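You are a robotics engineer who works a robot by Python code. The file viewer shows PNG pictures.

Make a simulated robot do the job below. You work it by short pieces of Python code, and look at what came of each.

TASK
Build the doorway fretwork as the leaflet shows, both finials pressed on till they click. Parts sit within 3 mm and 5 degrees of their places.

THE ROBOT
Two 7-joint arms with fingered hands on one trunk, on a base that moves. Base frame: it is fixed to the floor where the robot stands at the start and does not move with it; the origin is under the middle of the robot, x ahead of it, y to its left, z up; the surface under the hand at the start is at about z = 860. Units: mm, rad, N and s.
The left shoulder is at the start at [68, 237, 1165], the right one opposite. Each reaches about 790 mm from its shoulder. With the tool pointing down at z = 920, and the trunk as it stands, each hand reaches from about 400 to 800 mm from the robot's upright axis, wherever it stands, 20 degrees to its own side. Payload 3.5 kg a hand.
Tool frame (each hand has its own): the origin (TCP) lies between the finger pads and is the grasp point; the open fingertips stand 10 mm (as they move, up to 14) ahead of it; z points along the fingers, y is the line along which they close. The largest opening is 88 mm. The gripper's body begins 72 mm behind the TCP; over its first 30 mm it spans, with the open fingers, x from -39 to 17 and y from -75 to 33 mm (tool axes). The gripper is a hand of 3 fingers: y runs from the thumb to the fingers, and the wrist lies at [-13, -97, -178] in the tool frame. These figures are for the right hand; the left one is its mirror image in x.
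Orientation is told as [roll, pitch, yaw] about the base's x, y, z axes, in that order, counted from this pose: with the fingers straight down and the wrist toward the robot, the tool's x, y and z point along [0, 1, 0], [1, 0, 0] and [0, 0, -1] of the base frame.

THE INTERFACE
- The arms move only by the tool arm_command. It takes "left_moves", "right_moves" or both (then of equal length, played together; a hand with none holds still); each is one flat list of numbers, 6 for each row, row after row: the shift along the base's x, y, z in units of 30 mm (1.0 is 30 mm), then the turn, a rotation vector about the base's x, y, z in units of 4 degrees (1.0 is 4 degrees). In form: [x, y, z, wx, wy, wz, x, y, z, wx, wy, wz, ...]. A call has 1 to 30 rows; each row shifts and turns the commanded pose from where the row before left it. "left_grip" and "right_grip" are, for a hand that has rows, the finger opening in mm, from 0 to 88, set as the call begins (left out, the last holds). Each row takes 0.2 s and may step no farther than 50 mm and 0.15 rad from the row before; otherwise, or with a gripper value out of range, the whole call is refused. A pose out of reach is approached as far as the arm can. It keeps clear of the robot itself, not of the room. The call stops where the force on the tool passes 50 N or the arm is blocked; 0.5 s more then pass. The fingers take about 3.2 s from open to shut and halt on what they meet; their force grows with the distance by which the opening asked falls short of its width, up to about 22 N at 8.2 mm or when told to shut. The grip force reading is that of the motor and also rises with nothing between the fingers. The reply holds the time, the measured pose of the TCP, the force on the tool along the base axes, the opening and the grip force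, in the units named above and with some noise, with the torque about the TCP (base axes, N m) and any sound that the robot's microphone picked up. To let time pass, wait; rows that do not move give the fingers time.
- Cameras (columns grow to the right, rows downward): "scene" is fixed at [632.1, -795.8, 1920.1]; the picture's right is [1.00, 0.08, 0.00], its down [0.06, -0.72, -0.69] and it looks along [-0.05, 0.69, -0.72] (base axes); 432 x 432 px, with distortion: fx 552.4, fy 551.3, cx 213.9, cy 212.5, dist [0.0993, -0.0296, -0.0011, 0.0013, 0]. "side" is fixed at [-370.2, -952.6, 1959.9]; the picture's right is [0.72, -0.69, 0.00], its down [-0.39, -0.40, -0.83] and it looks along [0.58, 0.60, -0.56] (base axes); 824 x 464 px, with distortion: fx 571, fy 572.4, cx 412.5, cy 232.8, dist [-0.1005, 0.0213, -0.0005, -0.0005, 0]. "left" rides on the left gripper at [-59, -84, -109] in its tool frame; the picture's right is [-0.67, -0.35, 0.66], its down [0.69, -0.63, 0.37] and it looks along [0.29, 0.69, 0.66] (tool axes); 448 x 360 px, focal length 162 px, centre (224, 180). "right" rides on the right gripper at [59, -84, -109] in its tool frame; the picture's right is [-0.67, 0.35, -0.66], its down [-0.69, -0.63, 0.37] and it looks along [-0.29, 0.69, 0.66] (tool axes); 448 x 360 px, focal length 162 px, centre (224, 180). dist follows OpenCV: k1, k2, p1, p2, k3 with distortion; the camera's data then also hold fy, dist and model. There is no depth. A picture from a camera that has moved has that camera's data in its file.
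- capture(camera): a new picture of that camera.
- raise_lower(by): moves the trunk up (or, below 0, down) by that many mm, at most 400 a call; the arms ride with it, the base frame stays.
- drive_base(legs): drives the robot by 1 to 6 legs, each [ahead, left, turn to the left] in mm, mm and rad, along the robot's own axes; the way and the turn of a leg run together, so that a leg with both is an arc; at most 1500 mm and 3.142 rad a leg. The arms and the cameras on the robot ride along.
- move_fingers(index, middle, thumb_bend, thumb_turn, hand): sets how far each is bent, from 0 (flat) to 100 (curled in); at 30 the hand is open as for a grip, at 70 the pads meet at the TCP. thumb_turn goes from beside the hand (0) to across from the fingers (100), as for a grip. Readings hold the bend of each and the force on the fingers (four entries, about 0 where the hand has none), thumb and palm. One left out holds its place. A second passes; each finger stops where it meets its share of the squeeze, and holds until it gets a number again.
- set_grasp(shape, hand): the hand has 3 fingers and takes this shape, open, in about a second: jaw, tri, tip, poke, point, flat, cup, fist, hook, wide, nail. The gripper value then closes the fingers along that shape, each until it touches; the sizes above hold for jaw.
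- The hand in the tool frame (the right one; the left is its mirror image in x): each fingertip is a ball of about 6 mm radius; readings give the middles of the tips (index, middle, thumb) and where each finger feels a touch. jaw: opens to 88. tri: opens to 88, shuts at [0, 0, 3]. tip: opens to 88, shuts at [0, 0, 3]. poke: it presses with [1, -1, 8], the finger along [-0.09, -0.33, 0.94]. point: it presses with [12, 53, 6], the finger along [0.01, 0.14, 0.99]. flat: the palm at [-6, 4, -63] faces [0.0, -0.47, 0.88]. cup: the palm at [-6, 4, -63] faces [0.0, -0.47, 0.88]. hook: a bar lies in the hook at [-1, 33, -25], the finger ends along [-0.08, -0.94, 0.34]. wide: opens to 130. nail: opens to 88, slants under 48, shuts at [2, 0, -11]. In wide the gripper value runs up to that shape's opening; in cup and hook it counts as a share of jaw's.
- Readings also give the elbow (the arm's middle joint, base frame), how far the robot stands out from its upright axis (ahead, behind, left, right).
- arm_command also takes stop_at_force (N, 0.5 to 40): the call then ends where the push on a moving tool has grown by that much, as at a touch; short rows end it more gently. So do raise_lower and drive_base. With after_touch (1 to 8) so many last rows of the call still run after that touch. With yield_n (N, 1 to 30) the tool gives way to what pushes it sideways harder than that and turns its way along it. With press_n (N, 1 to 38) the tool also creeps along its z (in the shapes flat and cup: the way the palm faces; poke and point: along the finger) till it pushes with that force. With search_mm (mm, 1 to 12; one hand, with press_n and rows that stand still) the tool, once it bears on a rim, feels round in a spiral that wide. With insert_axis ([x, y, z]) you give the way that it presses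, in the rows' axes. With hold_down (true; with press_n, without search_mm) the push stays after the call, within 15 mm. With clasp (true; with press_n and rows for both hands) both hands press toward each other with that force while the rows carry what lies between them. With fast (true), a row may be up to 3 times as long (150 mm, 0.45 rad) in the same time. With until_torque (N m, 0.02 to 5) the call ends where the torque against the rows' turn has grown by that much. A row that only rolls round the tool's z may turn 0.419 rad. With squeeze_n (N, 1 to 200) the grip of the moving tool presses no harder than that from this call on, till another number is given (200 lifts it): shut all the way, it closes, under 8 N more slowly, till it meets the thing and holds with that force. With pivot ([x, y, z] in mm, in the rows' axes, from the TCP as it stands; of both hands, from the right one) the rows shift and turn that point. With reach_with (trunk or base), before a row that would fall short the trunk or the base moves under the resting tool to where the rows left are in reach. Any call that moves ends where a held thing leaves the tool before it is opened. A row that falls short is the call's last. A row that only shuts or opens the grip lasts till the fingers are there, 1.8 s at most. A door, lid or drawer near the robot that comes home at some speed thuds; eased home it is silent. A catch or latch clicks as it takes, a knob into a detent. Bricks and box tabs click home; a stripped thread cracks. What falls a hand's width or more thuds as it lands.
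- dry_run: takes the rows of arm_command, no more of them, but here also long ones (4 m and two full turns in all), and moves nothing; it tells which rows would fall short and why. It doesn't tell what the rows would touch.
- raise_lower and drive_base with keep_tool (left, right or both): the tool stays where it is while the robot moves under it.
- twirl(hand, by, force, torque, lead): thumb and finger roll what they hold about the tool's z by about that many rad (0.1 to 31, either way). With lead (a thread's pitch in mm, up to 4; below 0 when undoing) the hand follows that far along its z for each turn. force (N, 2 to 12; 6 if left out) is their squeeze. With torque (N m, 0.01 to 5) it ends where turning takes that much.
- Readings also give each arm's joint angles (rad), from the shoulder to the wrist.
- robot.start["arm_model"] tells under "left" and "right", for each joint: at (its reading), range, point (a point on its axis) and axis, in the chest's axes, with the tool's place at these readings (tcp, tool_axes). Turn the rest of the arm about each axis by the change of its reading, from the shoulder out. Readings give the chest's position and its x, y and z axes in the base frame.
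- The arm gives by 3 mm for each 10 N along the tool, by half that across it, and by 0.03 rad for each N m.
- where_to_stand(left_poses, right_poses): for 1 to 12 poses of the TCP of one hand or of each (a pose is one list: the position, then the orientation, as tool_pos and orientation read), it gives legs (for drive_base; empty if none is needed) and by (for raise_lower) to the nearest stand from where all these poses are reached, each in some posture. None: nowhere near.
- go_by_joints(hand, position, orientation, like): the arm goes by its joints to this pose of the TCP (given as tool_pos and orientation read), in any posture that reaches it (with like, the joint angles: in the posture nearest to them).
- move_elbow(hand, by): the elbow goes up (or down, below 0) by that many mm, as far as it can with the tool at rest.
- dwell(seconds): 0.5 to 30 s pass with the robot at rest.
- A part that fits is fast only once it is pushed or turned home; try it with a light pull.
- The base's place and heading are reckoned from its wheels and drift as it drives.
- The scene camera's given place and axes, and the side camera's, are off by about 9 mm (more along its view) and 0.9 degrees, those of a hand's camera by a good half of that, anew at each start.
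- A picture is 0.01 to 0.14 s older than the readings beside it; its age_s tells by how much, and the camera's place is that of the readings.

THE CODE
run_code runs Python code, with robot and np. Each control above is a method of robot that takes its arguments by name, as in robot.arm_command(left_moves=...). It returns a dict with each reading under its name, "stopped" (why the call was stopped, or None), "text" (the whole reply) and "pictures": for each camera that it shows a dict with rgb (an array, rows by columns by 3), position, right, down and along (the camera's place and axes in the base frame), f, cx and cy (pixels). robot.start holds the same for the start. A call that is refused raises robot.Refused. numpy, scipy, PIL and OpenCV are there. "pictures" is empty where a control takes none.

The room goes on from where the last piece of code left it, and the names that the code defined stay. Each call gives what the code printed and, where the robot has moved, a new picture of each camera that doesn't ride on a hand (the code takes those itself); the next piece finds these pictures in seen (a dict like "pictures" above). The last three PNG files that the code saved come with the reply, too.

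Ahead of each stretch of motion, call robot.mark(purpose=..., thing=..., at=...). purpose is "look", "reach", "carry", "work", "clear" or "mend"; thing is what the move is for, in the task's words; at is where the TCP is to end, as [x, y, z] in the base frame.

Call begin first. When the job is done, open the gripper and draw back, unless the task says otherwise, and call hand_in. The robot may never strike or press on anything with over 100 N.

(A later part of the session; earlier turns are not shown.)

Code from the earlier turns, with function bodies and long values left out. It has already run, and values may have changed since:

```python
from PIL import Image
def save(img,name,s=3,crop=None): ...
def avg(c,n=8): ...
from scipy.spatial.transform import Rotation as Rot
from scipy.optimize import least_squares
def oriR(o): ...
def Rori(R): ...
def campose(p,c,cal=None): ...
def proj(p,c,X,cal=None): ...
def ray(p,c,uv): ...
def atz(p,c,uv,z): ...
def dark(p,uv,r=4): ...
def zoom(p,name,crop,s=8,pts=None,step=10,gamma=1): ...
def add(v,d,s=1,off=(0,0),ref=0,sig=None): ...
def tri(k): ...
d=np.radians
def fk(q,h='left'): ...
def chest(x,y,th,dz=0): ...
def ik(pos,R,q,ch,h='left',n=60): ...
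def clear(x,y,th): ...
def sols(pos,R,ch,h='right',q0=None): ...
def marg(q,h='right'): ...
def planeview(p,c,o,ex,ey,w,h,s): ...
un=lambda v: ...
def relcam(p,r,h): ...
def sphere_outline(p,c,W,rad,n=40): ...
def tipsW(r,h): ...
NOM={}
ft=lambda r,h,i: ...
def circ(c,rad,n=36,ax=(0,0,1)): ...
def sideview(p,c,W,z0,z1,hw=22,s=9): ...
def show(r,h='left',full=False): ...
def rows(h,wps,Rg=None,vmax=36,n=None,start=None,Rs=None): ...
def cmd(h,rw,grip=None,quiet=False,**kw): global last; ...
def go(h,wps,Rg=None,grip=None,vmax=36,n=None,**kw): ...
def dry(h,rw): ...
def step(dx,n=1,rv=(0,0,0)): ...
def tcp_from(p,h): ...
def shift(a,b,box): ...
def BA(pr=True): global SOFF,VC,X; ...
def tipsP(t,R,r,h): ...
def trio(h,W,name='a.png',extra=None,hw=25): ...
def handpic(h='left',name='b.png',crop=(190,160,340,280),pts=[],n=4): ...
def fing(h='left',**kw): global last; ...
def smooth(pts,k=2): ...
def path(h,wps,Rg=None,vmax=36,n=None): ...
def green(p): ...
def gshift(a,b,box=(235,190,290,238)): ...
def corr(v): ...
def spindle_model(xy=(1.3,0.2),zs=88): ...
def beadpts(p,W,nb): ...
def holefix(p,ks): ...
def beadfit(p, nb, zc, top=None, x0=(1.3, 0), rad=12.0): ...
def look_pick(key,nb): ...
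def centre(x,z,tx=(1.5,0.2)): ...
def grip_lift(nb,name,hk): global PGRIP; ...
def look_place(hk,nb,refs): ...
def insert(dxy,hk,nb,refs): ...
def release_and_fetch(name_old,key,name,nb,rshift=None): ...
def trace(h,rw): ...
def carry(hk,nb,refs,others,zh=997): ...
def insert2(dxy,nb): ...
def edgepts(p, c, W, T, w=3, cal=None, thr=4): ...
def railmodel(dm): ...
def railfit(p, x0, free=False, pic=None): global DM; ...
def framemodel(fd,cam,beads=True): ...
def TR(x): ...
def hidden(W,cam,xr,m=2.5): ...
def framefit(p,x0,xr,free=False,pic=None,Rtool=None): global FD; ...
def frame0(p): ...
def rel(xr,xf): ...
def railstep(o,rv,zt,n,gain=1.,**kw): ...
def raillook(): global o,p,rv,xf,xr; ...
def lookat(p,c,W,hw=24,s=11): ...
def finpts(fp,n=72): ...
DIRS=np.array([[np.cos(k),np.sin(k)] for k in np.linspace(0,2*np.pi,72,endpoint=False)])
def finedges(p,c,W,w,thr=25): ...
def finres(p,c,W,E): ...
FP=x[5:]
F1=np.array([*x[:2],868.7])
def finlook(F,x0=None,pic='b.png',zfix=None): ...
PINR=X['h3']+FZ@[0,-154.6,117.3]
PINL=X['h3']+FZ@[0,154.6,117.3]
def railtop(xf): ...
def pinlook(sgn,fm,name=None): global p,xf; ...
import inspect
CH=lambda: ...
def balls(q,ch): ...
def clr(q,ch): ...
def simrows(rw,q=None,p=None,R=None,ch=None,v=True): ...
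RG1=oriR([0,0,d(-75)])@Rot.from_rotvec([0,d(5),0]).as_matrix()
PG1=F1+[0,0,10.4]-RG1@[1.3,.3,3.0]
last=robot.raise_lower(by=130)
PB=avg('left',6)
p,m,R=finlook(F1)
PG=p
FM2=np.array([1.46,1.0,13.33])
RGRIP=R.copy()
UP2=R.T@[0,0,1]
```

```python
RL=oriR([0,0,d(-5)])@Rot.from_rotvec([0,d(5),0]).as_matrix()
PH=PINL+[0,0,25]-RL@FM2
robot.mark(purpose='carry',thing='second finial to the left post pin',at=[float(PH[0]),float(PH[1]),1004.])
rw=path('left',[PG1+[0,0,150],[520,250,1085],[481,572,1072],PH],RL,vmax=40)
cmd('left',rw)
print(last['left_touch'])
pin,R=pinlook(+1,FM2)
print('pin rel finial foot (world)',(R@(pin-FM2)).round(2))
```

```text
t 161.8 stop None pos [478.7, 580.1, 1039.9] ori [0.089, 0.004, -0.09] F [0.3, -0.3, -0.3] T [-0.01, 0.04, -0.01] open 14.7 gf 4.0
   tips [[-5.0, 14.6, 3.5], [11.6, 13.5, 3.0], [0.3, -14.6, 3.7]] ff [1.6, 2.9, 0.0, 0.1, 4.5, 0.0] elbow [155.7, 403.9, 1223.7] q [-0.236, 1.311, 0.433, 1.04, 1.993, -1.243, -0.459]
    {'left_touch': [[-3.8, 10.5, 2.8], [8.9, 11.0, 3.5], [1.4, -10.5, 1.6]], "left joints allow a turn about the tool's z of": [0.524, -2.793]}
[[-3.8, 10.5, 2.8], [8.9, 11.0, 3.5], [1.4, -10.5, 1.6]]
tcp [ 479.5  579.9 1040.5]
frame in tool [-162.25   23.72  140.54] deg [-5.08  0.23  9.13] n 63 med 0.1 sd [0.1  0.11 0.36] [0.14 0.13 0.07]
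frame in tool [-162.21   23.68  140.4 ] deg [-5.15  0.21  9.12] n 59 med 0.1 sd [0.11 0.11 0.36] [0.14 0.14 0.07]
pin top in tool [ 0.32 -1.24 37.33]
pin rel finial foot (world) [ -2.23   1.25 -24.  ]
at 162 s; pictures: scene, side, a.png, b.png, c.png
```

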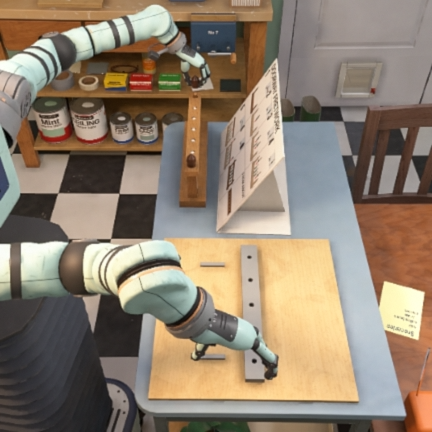

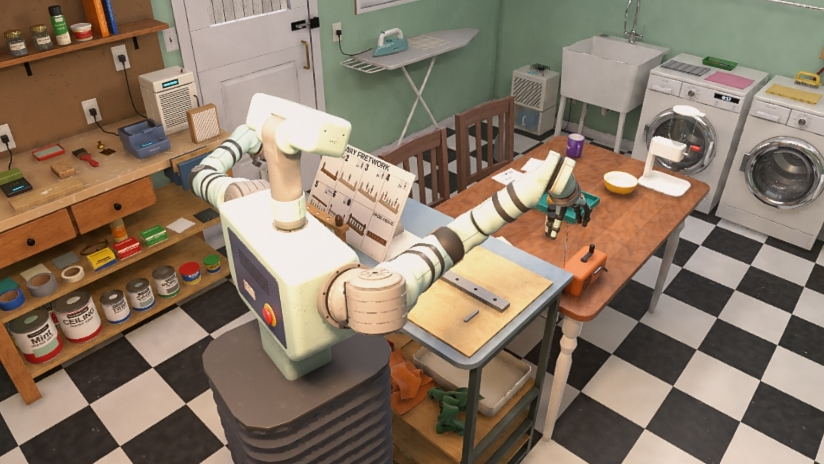

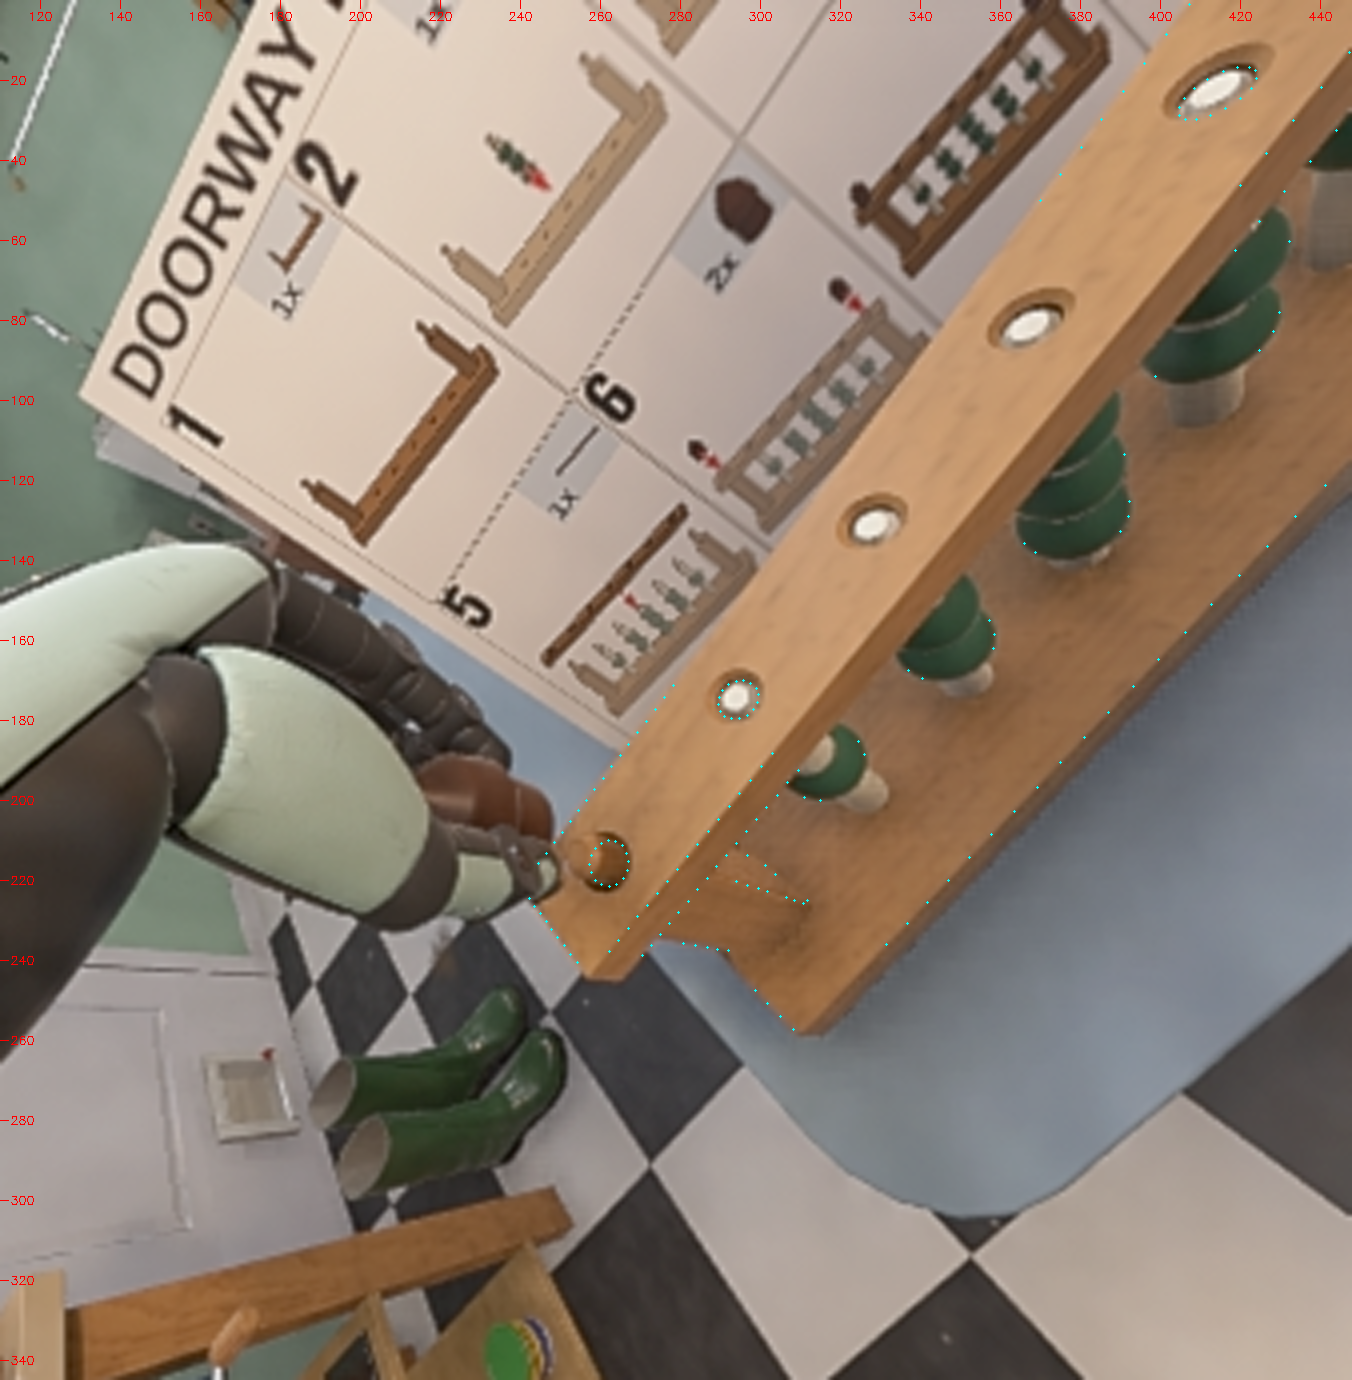

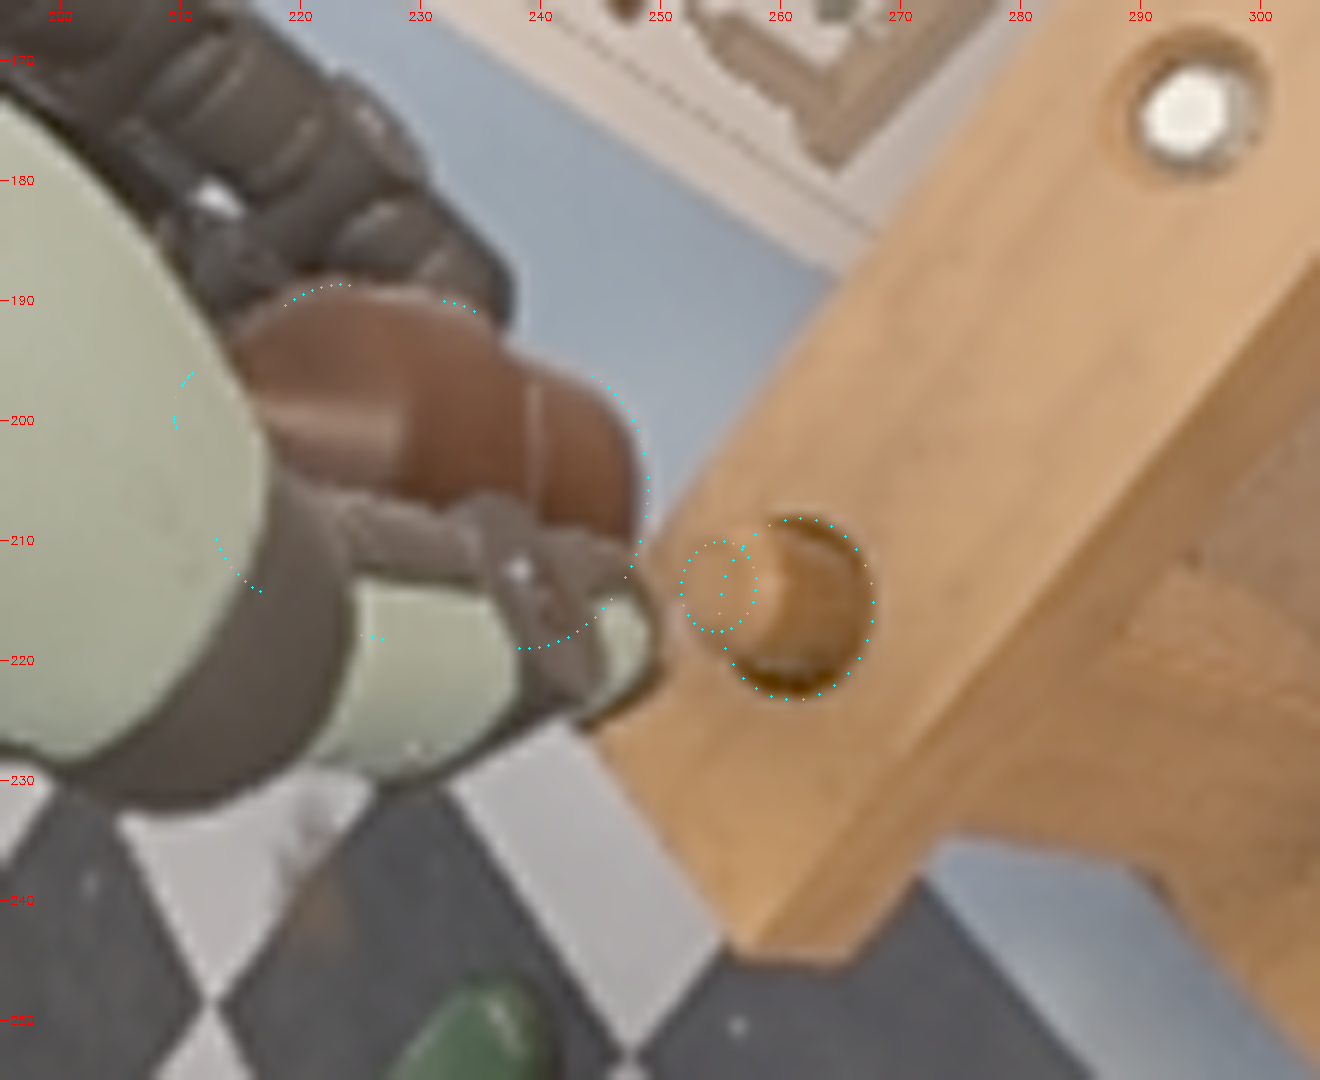

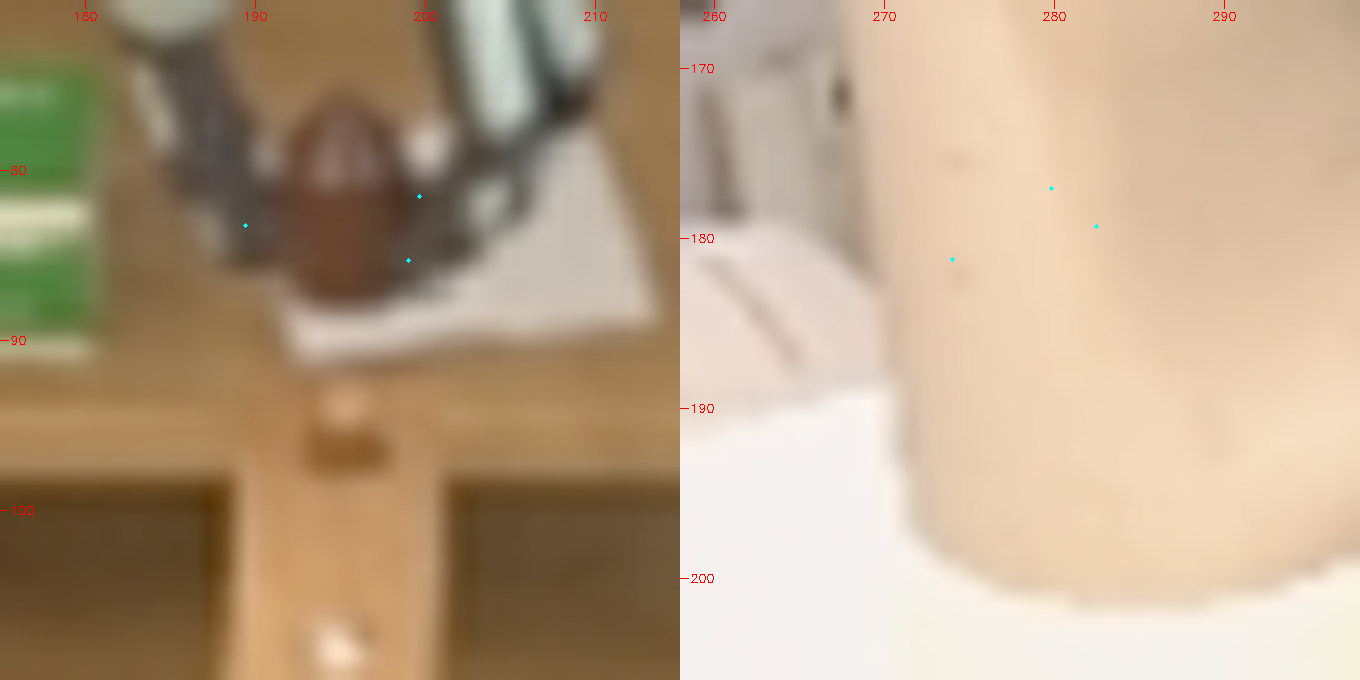

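```python
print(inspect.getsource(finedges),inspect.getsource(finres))
PHV=avg('left',12);S=avg('scene',16)
t,R=tcp_from(PHV,'left');t=(t+last['left_tool_pos'])/2
def fpose(x):  # x: centre at 10.4 above foot in tool (3), tilt about world x,y (2)
    Rw=Rot.from_rotvec([x[3],x[4],0]).as_matrix();return (finpts(FP)-[0,0,10.4])@Rw.T
c0=FM2+10.4*UP2;print(c0)
out=[]
for q,Rq in((PG,RGRIP),(PHV,R)):
    N=dict(NOM['left']);N['rgb']=q['rgb'];x=np.r_[c0,0,0]
    W=lambda x:fpose(x)@Rq+x[:3]
    for w in(2,1.5,1.2):
        E=finedges(N,'left',W(x),w,15)
        s=least_squares(lambda x:np.r_[finres(N,'left',W(x),E),(x[:3]-c0)*.3,x[3:]/d(4)*.2],x,loss='cauchy',f_scale=.4);x=s.x
    print(x[:3].round(2),np.degrees(x[3:]).round(1),len(E),np.std(s.fun).round(2))
    uv=proj(N,'left',W(x));out.append(zoom(q,None,(205,178,260,228),13,pts=list(uv[(uv@DIRS.T).argmax(0)]),gamma=.6))
Image.fromarray(np.hstack(out)).save('a.png')
uv=proj(S,'scene',finpts(FP)+PINL+[0,0,25]);pts=list(uv[(uv@DIRS.T).argmax(0)])+list(proj(S,'scene',np.vstack([circ(PINL,3.9,12),circ(PINL-[0,0,11.6],8.1,20)])))
uv=proj(S,'scene',finpts(FP)+PINR-[0,0,11.6]);pts+=list(uv[(uv@DIRS.T).argmax(0)])
Image.fromarray(np.hstack([zoom(S,None,(181,70,211,105),24,pts=pts,gamma=.7),zoom(S,None,(177,145,207,180),24,pts=pts,gamma=.7)])).save('b.png')
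```

```text
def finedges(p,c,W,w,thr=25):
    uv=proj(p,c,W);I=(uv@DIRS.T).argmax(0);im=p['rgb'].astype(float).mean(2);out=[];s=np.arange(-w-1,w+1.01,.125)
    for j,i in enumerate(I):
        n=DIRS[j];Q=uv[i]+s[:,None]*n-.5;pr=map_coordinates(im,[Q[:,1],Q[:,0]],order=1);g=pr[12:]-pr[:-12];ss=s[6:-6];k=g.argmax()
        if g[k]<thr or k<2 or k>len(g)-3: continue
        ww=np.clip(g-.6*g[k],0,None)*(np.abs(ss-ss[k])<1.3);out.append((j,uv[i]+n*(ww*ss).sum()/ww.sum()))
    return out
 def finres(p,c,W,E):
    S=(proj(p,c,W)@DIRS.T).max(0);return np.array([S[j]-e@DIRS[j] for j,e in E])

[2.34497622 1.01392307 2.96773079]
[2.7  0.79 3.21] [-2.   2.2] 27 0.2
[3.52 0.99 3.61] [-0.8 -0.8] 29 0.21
at 162 s; pictures: a.png, b.png
```

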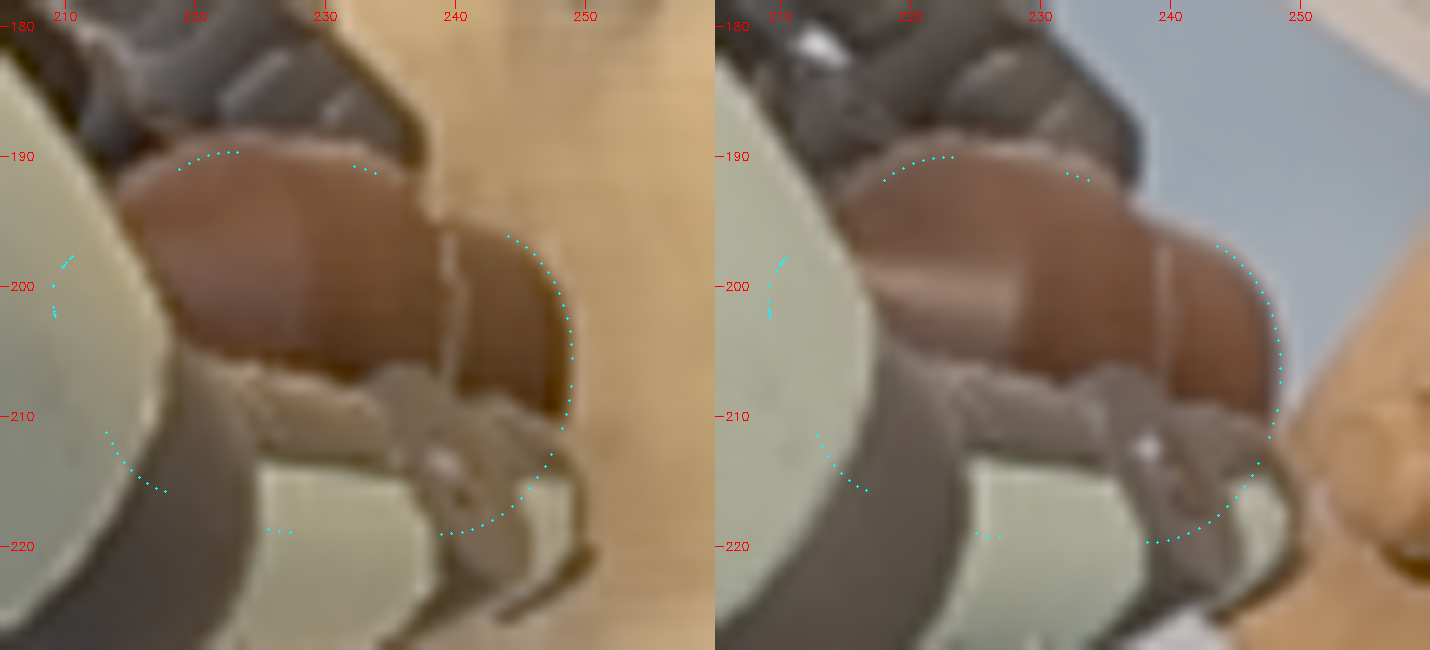

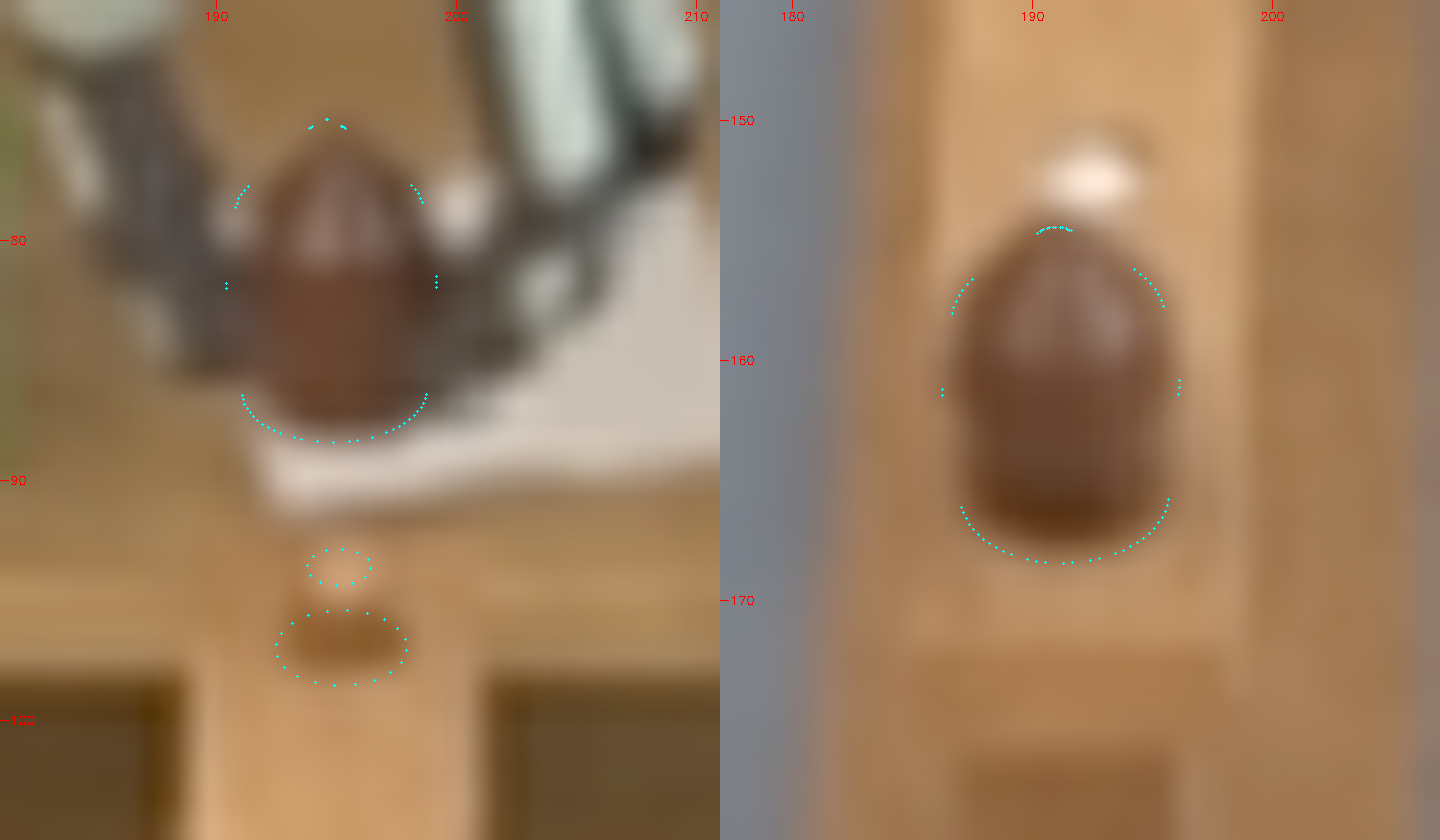

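```python
cmd('left',np.vstack([step([-.9,.8,-20],4),step([0,0,-19],6)]),stop_at_force=3)
print(last['left_touch'])
pin,R=pinlook(+1,FM2+[.8,0,0])
print('pin rel finial foot (world)',(R@(pin-FM2-[.8,0,0])).round(2))
```

```text
t 164.1 stop stopped in row 9 (left hand): the force on the tool changed by as much as was asked; the commanded pose now lies on the row's line, as far along as the tool got pos [476.6, 580.9, 1007.6] ori [0.089, 0.005, -0.09] F [-1.2, -1.1, -0.4] T [0.0, 0.05, 0.01] open 14.0 gf 4.5
   tips [[-5.4, 13.5, 3.2], [11.6, 13.5, 3.0], [-1.2, -13.7, 4.8]] ff [1.6, 2.6, 0.0, 0.0, 4.9, 0.1] elbow [160.9, 399.9, 1203.4] q [-0.188, 1.255, 0.396, 0.998, 1.953, -1.21, -0.52]
    {'left_touch': [[-3.2, 9.9, 2.4], [8.4, 10.0, 2.0], [0.3, -10.4, 2.5]], "left joints allow a turn about the tool's z of": [0.349, -2.793], 'stopped in row 9 (left hand)': "the force on the tool changed by as much as was asked; the commanded pose now lies on the row's line, as far along as the tool got"}
[[-3.2, 9.9, 2.4], [8.4, 10.0, 2.0], [0.3, -10.4, 2.5]]
tcp [ 478.   581.2 1009. ]
frame in tool [-160.02   24.99  108.8 ] deg [-5.08 -0.    9.17] n 65 med 0.1 sd [0.09 0.1  0.22] [0.09 0.13 0.06]
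frame in tool [-160.03   24.99  108.84] deg [-5.05  0.03  9.17] n 62 med 0.11 sd [0.09 0.11 0.29] [0.12 0.14 0.06]
pin top in tool [ 2.29 -0.38  5.55]
pin rel finial foot (world) [-1.39 -0.54  7.76]
at 164 s; pictures: scene, side, a.png, b.png, c.png
```

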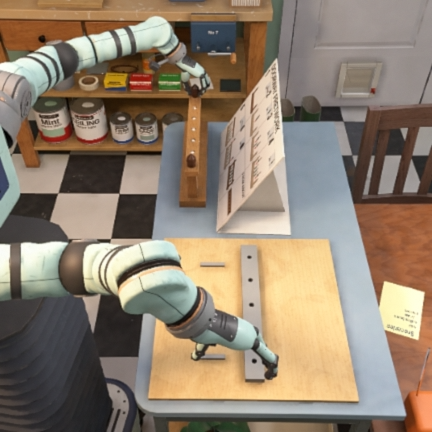

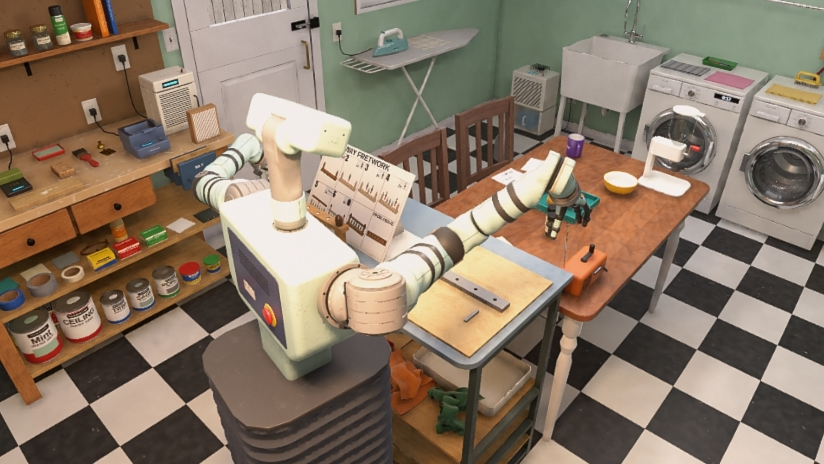

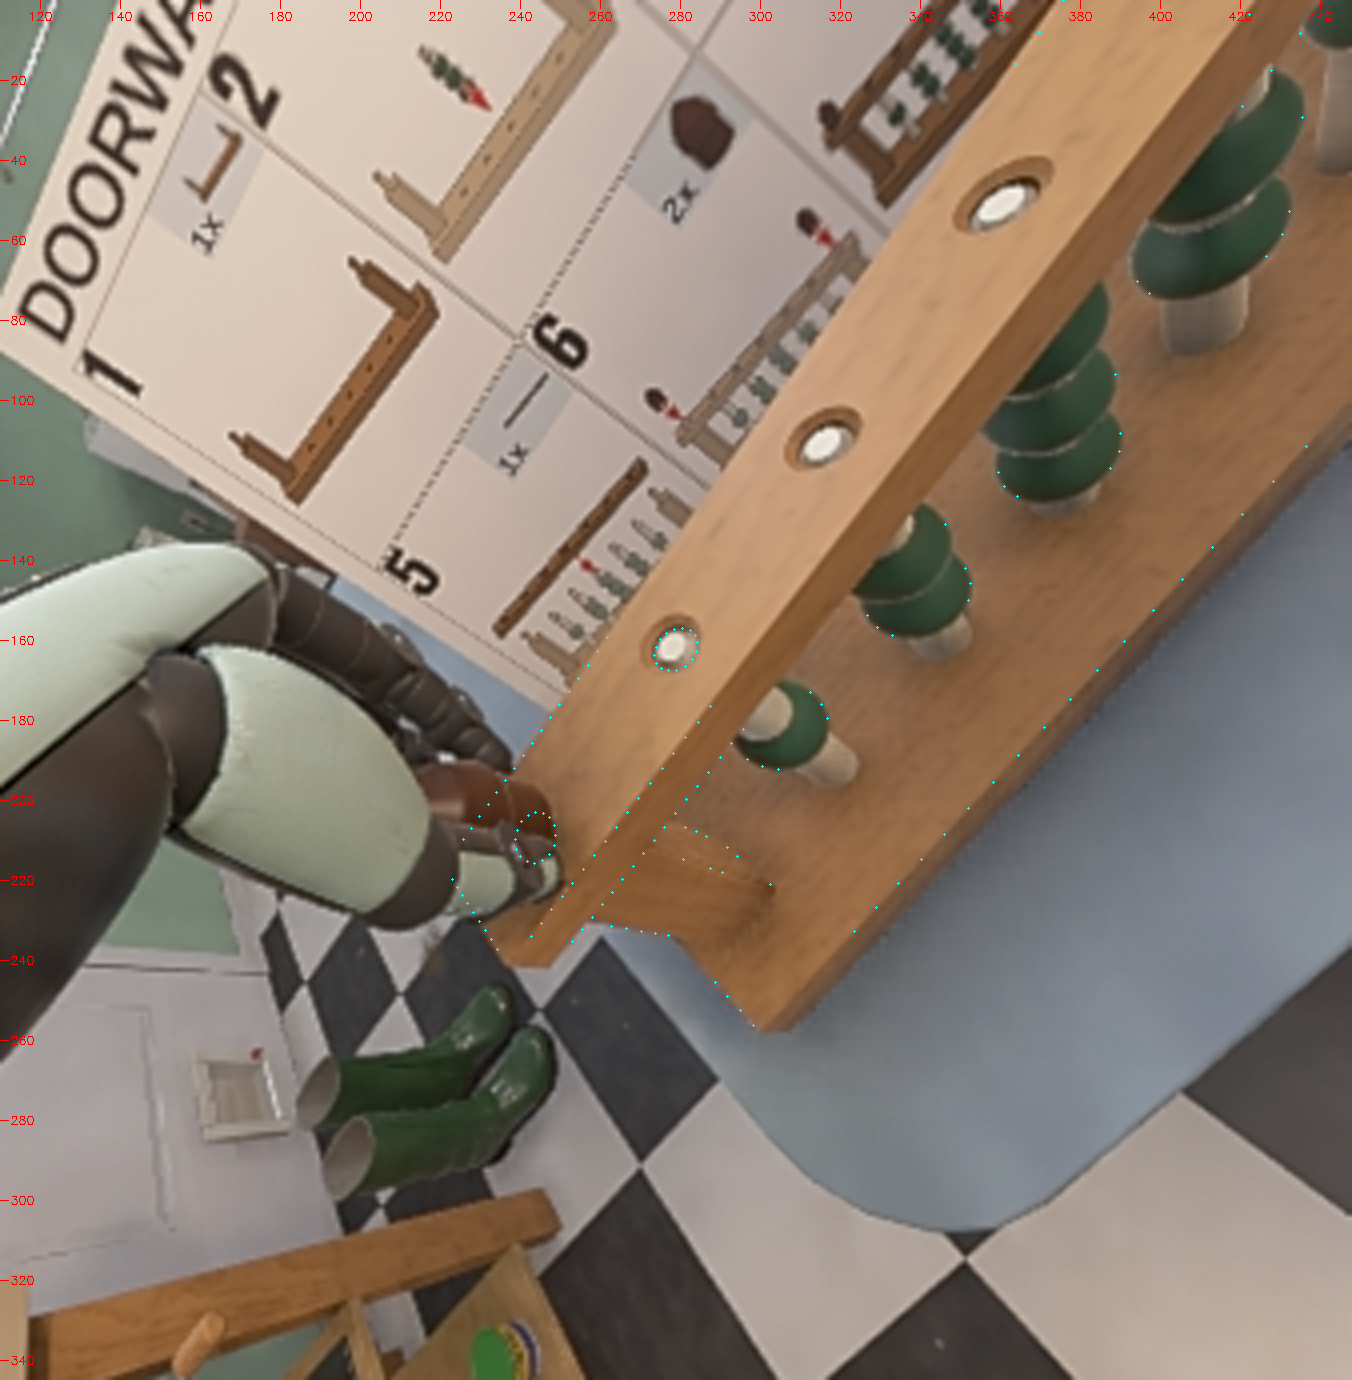

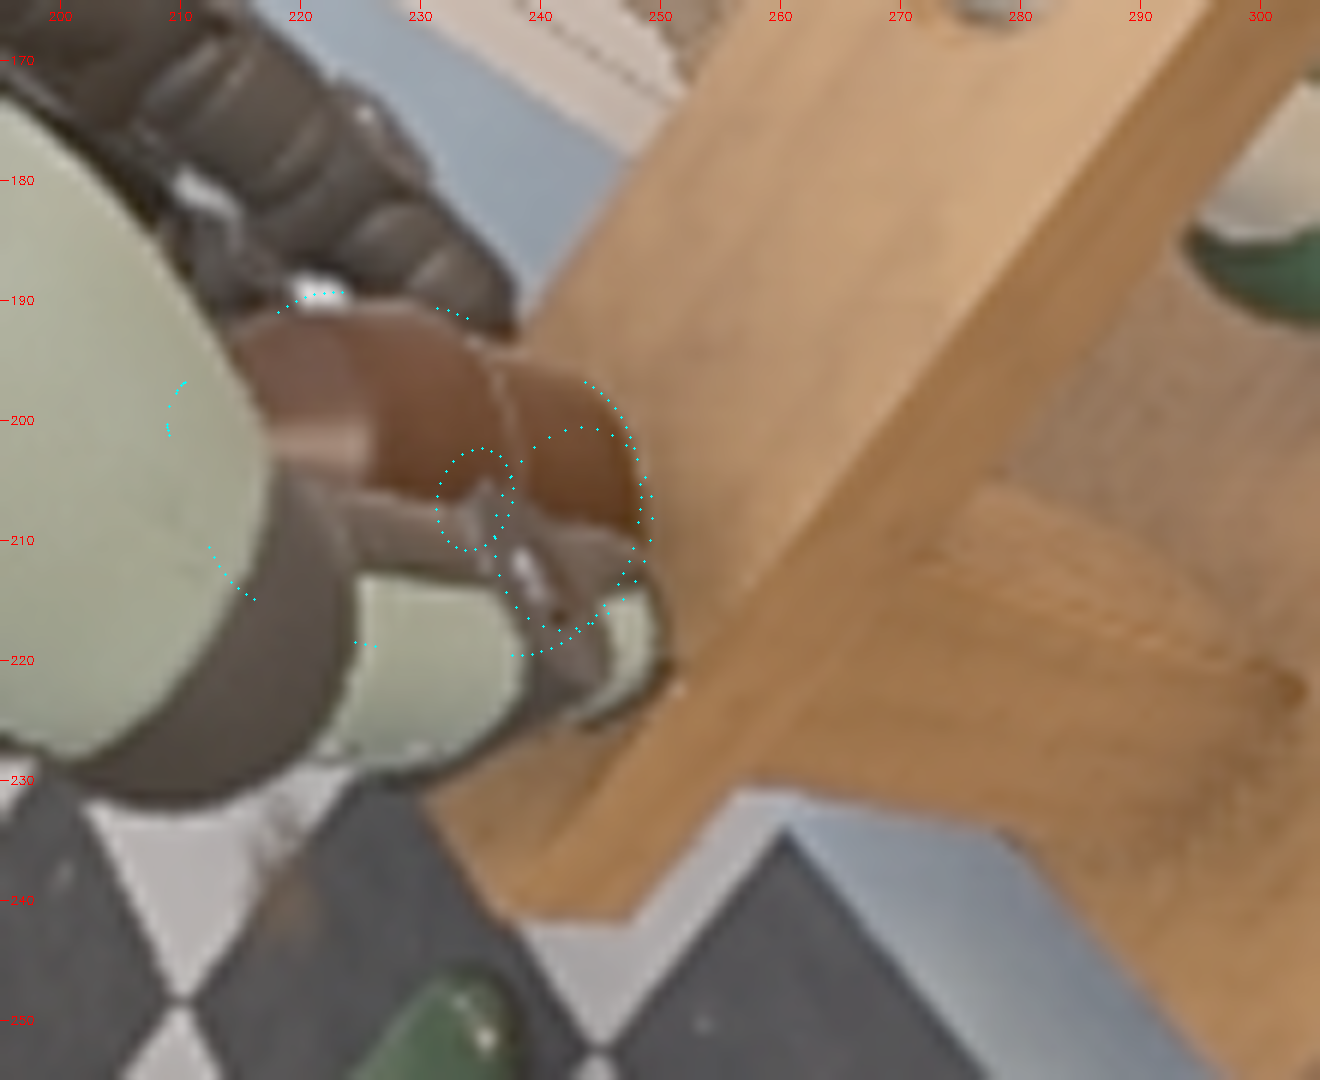

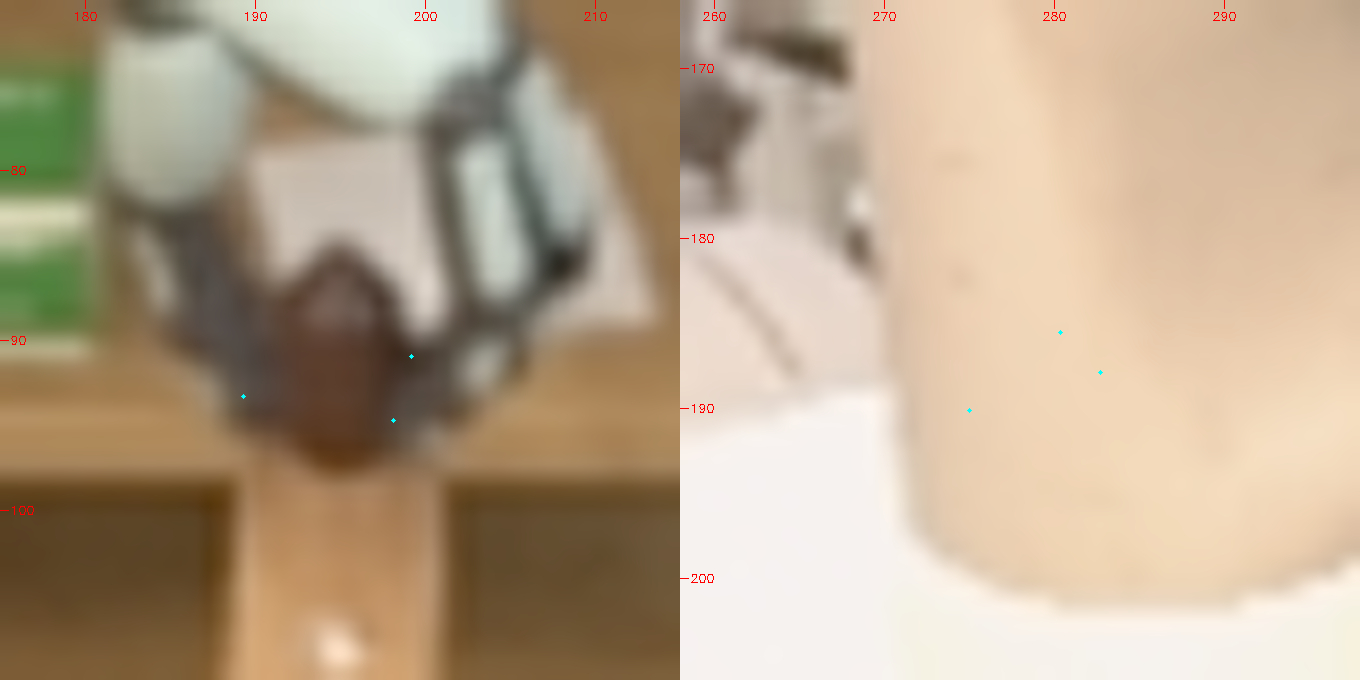

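```python
def tiltfit(q,Rq,x,thr=15):
    N=dict(NOM['left']);N['rgb']=q['rgb'];x=np.array(x,float);x0=x.copy()
    W=lambda x:fpose(x)@Rq+x[:3]
    for w in(2,1.5,1.2):
        E=finedges(N,'left',W(x),w,thr)
        s=least_squares(lambda x:np.r_[finres(N,'left',W(x),E),(x[:3]-x0[:3])*.3,(x[3:]-x0[3:])/d(6)*.2],x,loss='cauchy',f_scale=.4);x=s.x
    print(x[:3].round(2),np.degrees(x[3:]).round(1),len(E),np.std(s.fun).round(2));return x
def drawfin(q,Rq,x):
    uv=proj(NOM['left'],'left',fpose(x)@Rq+x[:3]);pts=list(uv[(uv@DIRS.T).argmax(0)])
    for k in(1,3):
        r=uv[72*k:72*k+72];pts+=list(r[r[:,0]>r[:,0].mean()+3][::2])
    return zoom(q,None,(205,178,260,228),13,pts=pts,gamma=.6)
PT=avg('left',12)
xa=np.r_[2.6,.9,3.0,0,0];xb=np.r_[2.6,.9,2.3,d(-9),0]
Image.fromarray(np.hstack([drawfin(PHV,R,xa),drawfin(PT,R,xb)])).save('a.png')
S=avg('scene',16);t=np.array([477.5,581.1,1008.5])
uv=proj(S,'scene',fpose(xb)+t+R@xb[:3]);pts=list(uv[(uv@DIRS.T).argmax(0)])
_=zoom(S,'b.png',(181,75,211,110),24,pts=pts,gamma=.7)
```

```text
at 164 s; pictures: a.png, b.png
```

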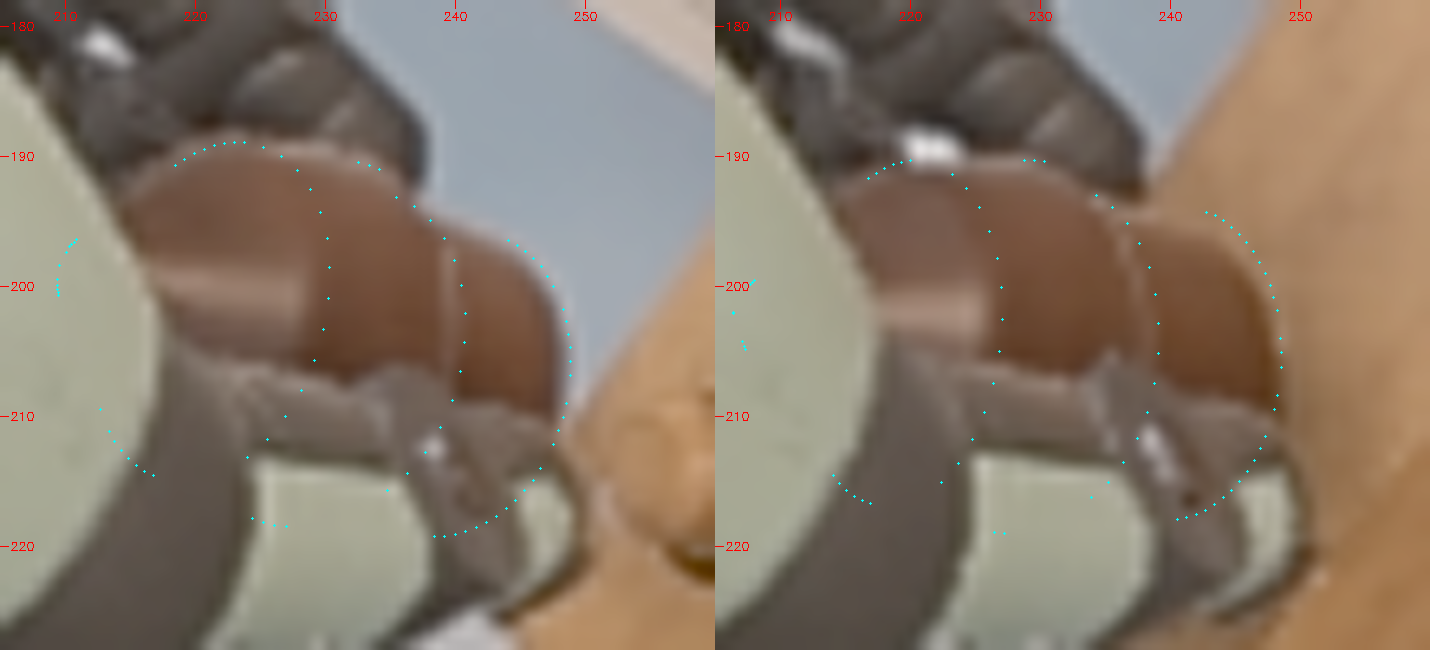

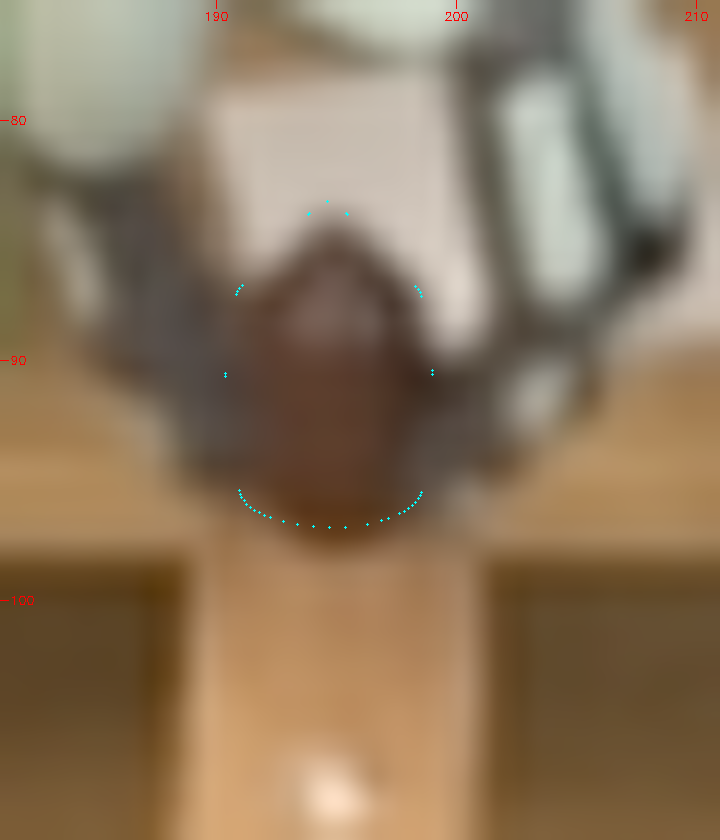

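```python
cmd('left',np.vstack([step([-.2,-1.6,0],1),step([0,0,-6],4)]),stop_at_force=3)
print(last['left_touch'])
pin,R=pinlook(+1,FM2+[.8,0,0])
print('pin rel finial foot (world)',(R@(pin-FM2-[.8,0,0])).round(2))
Image.fromarray(np.hstack([drawfin(PT,R,xa),drawfin(p,R,xa)])).save('a.png')
```

```text
t 165.8 stop stopped in row 5 (left hand): the force on the tool changed by as much as was asked; the commanded pose now lies on the row's line, as far along as the tool got pos [476.9, 580.6, 1004.1] ori [0.089, 0.004, -0.09] F [-0.1, -0.2, 0.2] T [-0.01, 0.04, 0.0] open 19.1 gf 0.9
   tips [[-4.6, 15.7, 3.9], [9.8, 13.8, 3.5], [0.4, -17.8, 2.9]] ff [0.0, 1.1, 0.0, 0.1, 1.2, 0.0] elbow [163.1, 394.1, 1202.5] q [-0.187, 1.248, 0.391, 1.002, 1.946, -1.201, -0.522]
    {'left_touch': [None, [8.3, 10.0, 3.7], [3.0, -12.0, 3.4]], "left joints allow a turn about the tool's z of": [0.524, -2.793], 'stopped in row 5 (left hand)': "the force on the tool changed by as much as was asked; the commanded pose now lies on the row's line, as far along as the tool got"}
[None, [8.3, 10.0, 3.7], [3.0, -12.0, 3.4]]
tcp [ 478.8  579.  1005.1]
frame in tool [-158.59   24.08  105.21] deg [-5.02  0.05  9.2 ] n 68 med 0.08 sd [0.08 0.09 0.2 ] [0.09 0.12 0.05]
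frame in tool [-158.59   24.07  105.19] deg [-5.02  0.05  9.19] n 66 med 0.09 sd [0.08 0.1  0.28] [0.11 0.13 0.06]
pin top in tool [ 3.67 -1.33  1.81]
pin rel finial foot (world) [-2.22  0.59 11.61]
at 166 s; pictures: scene, side, b.png, c.png, a.png
```

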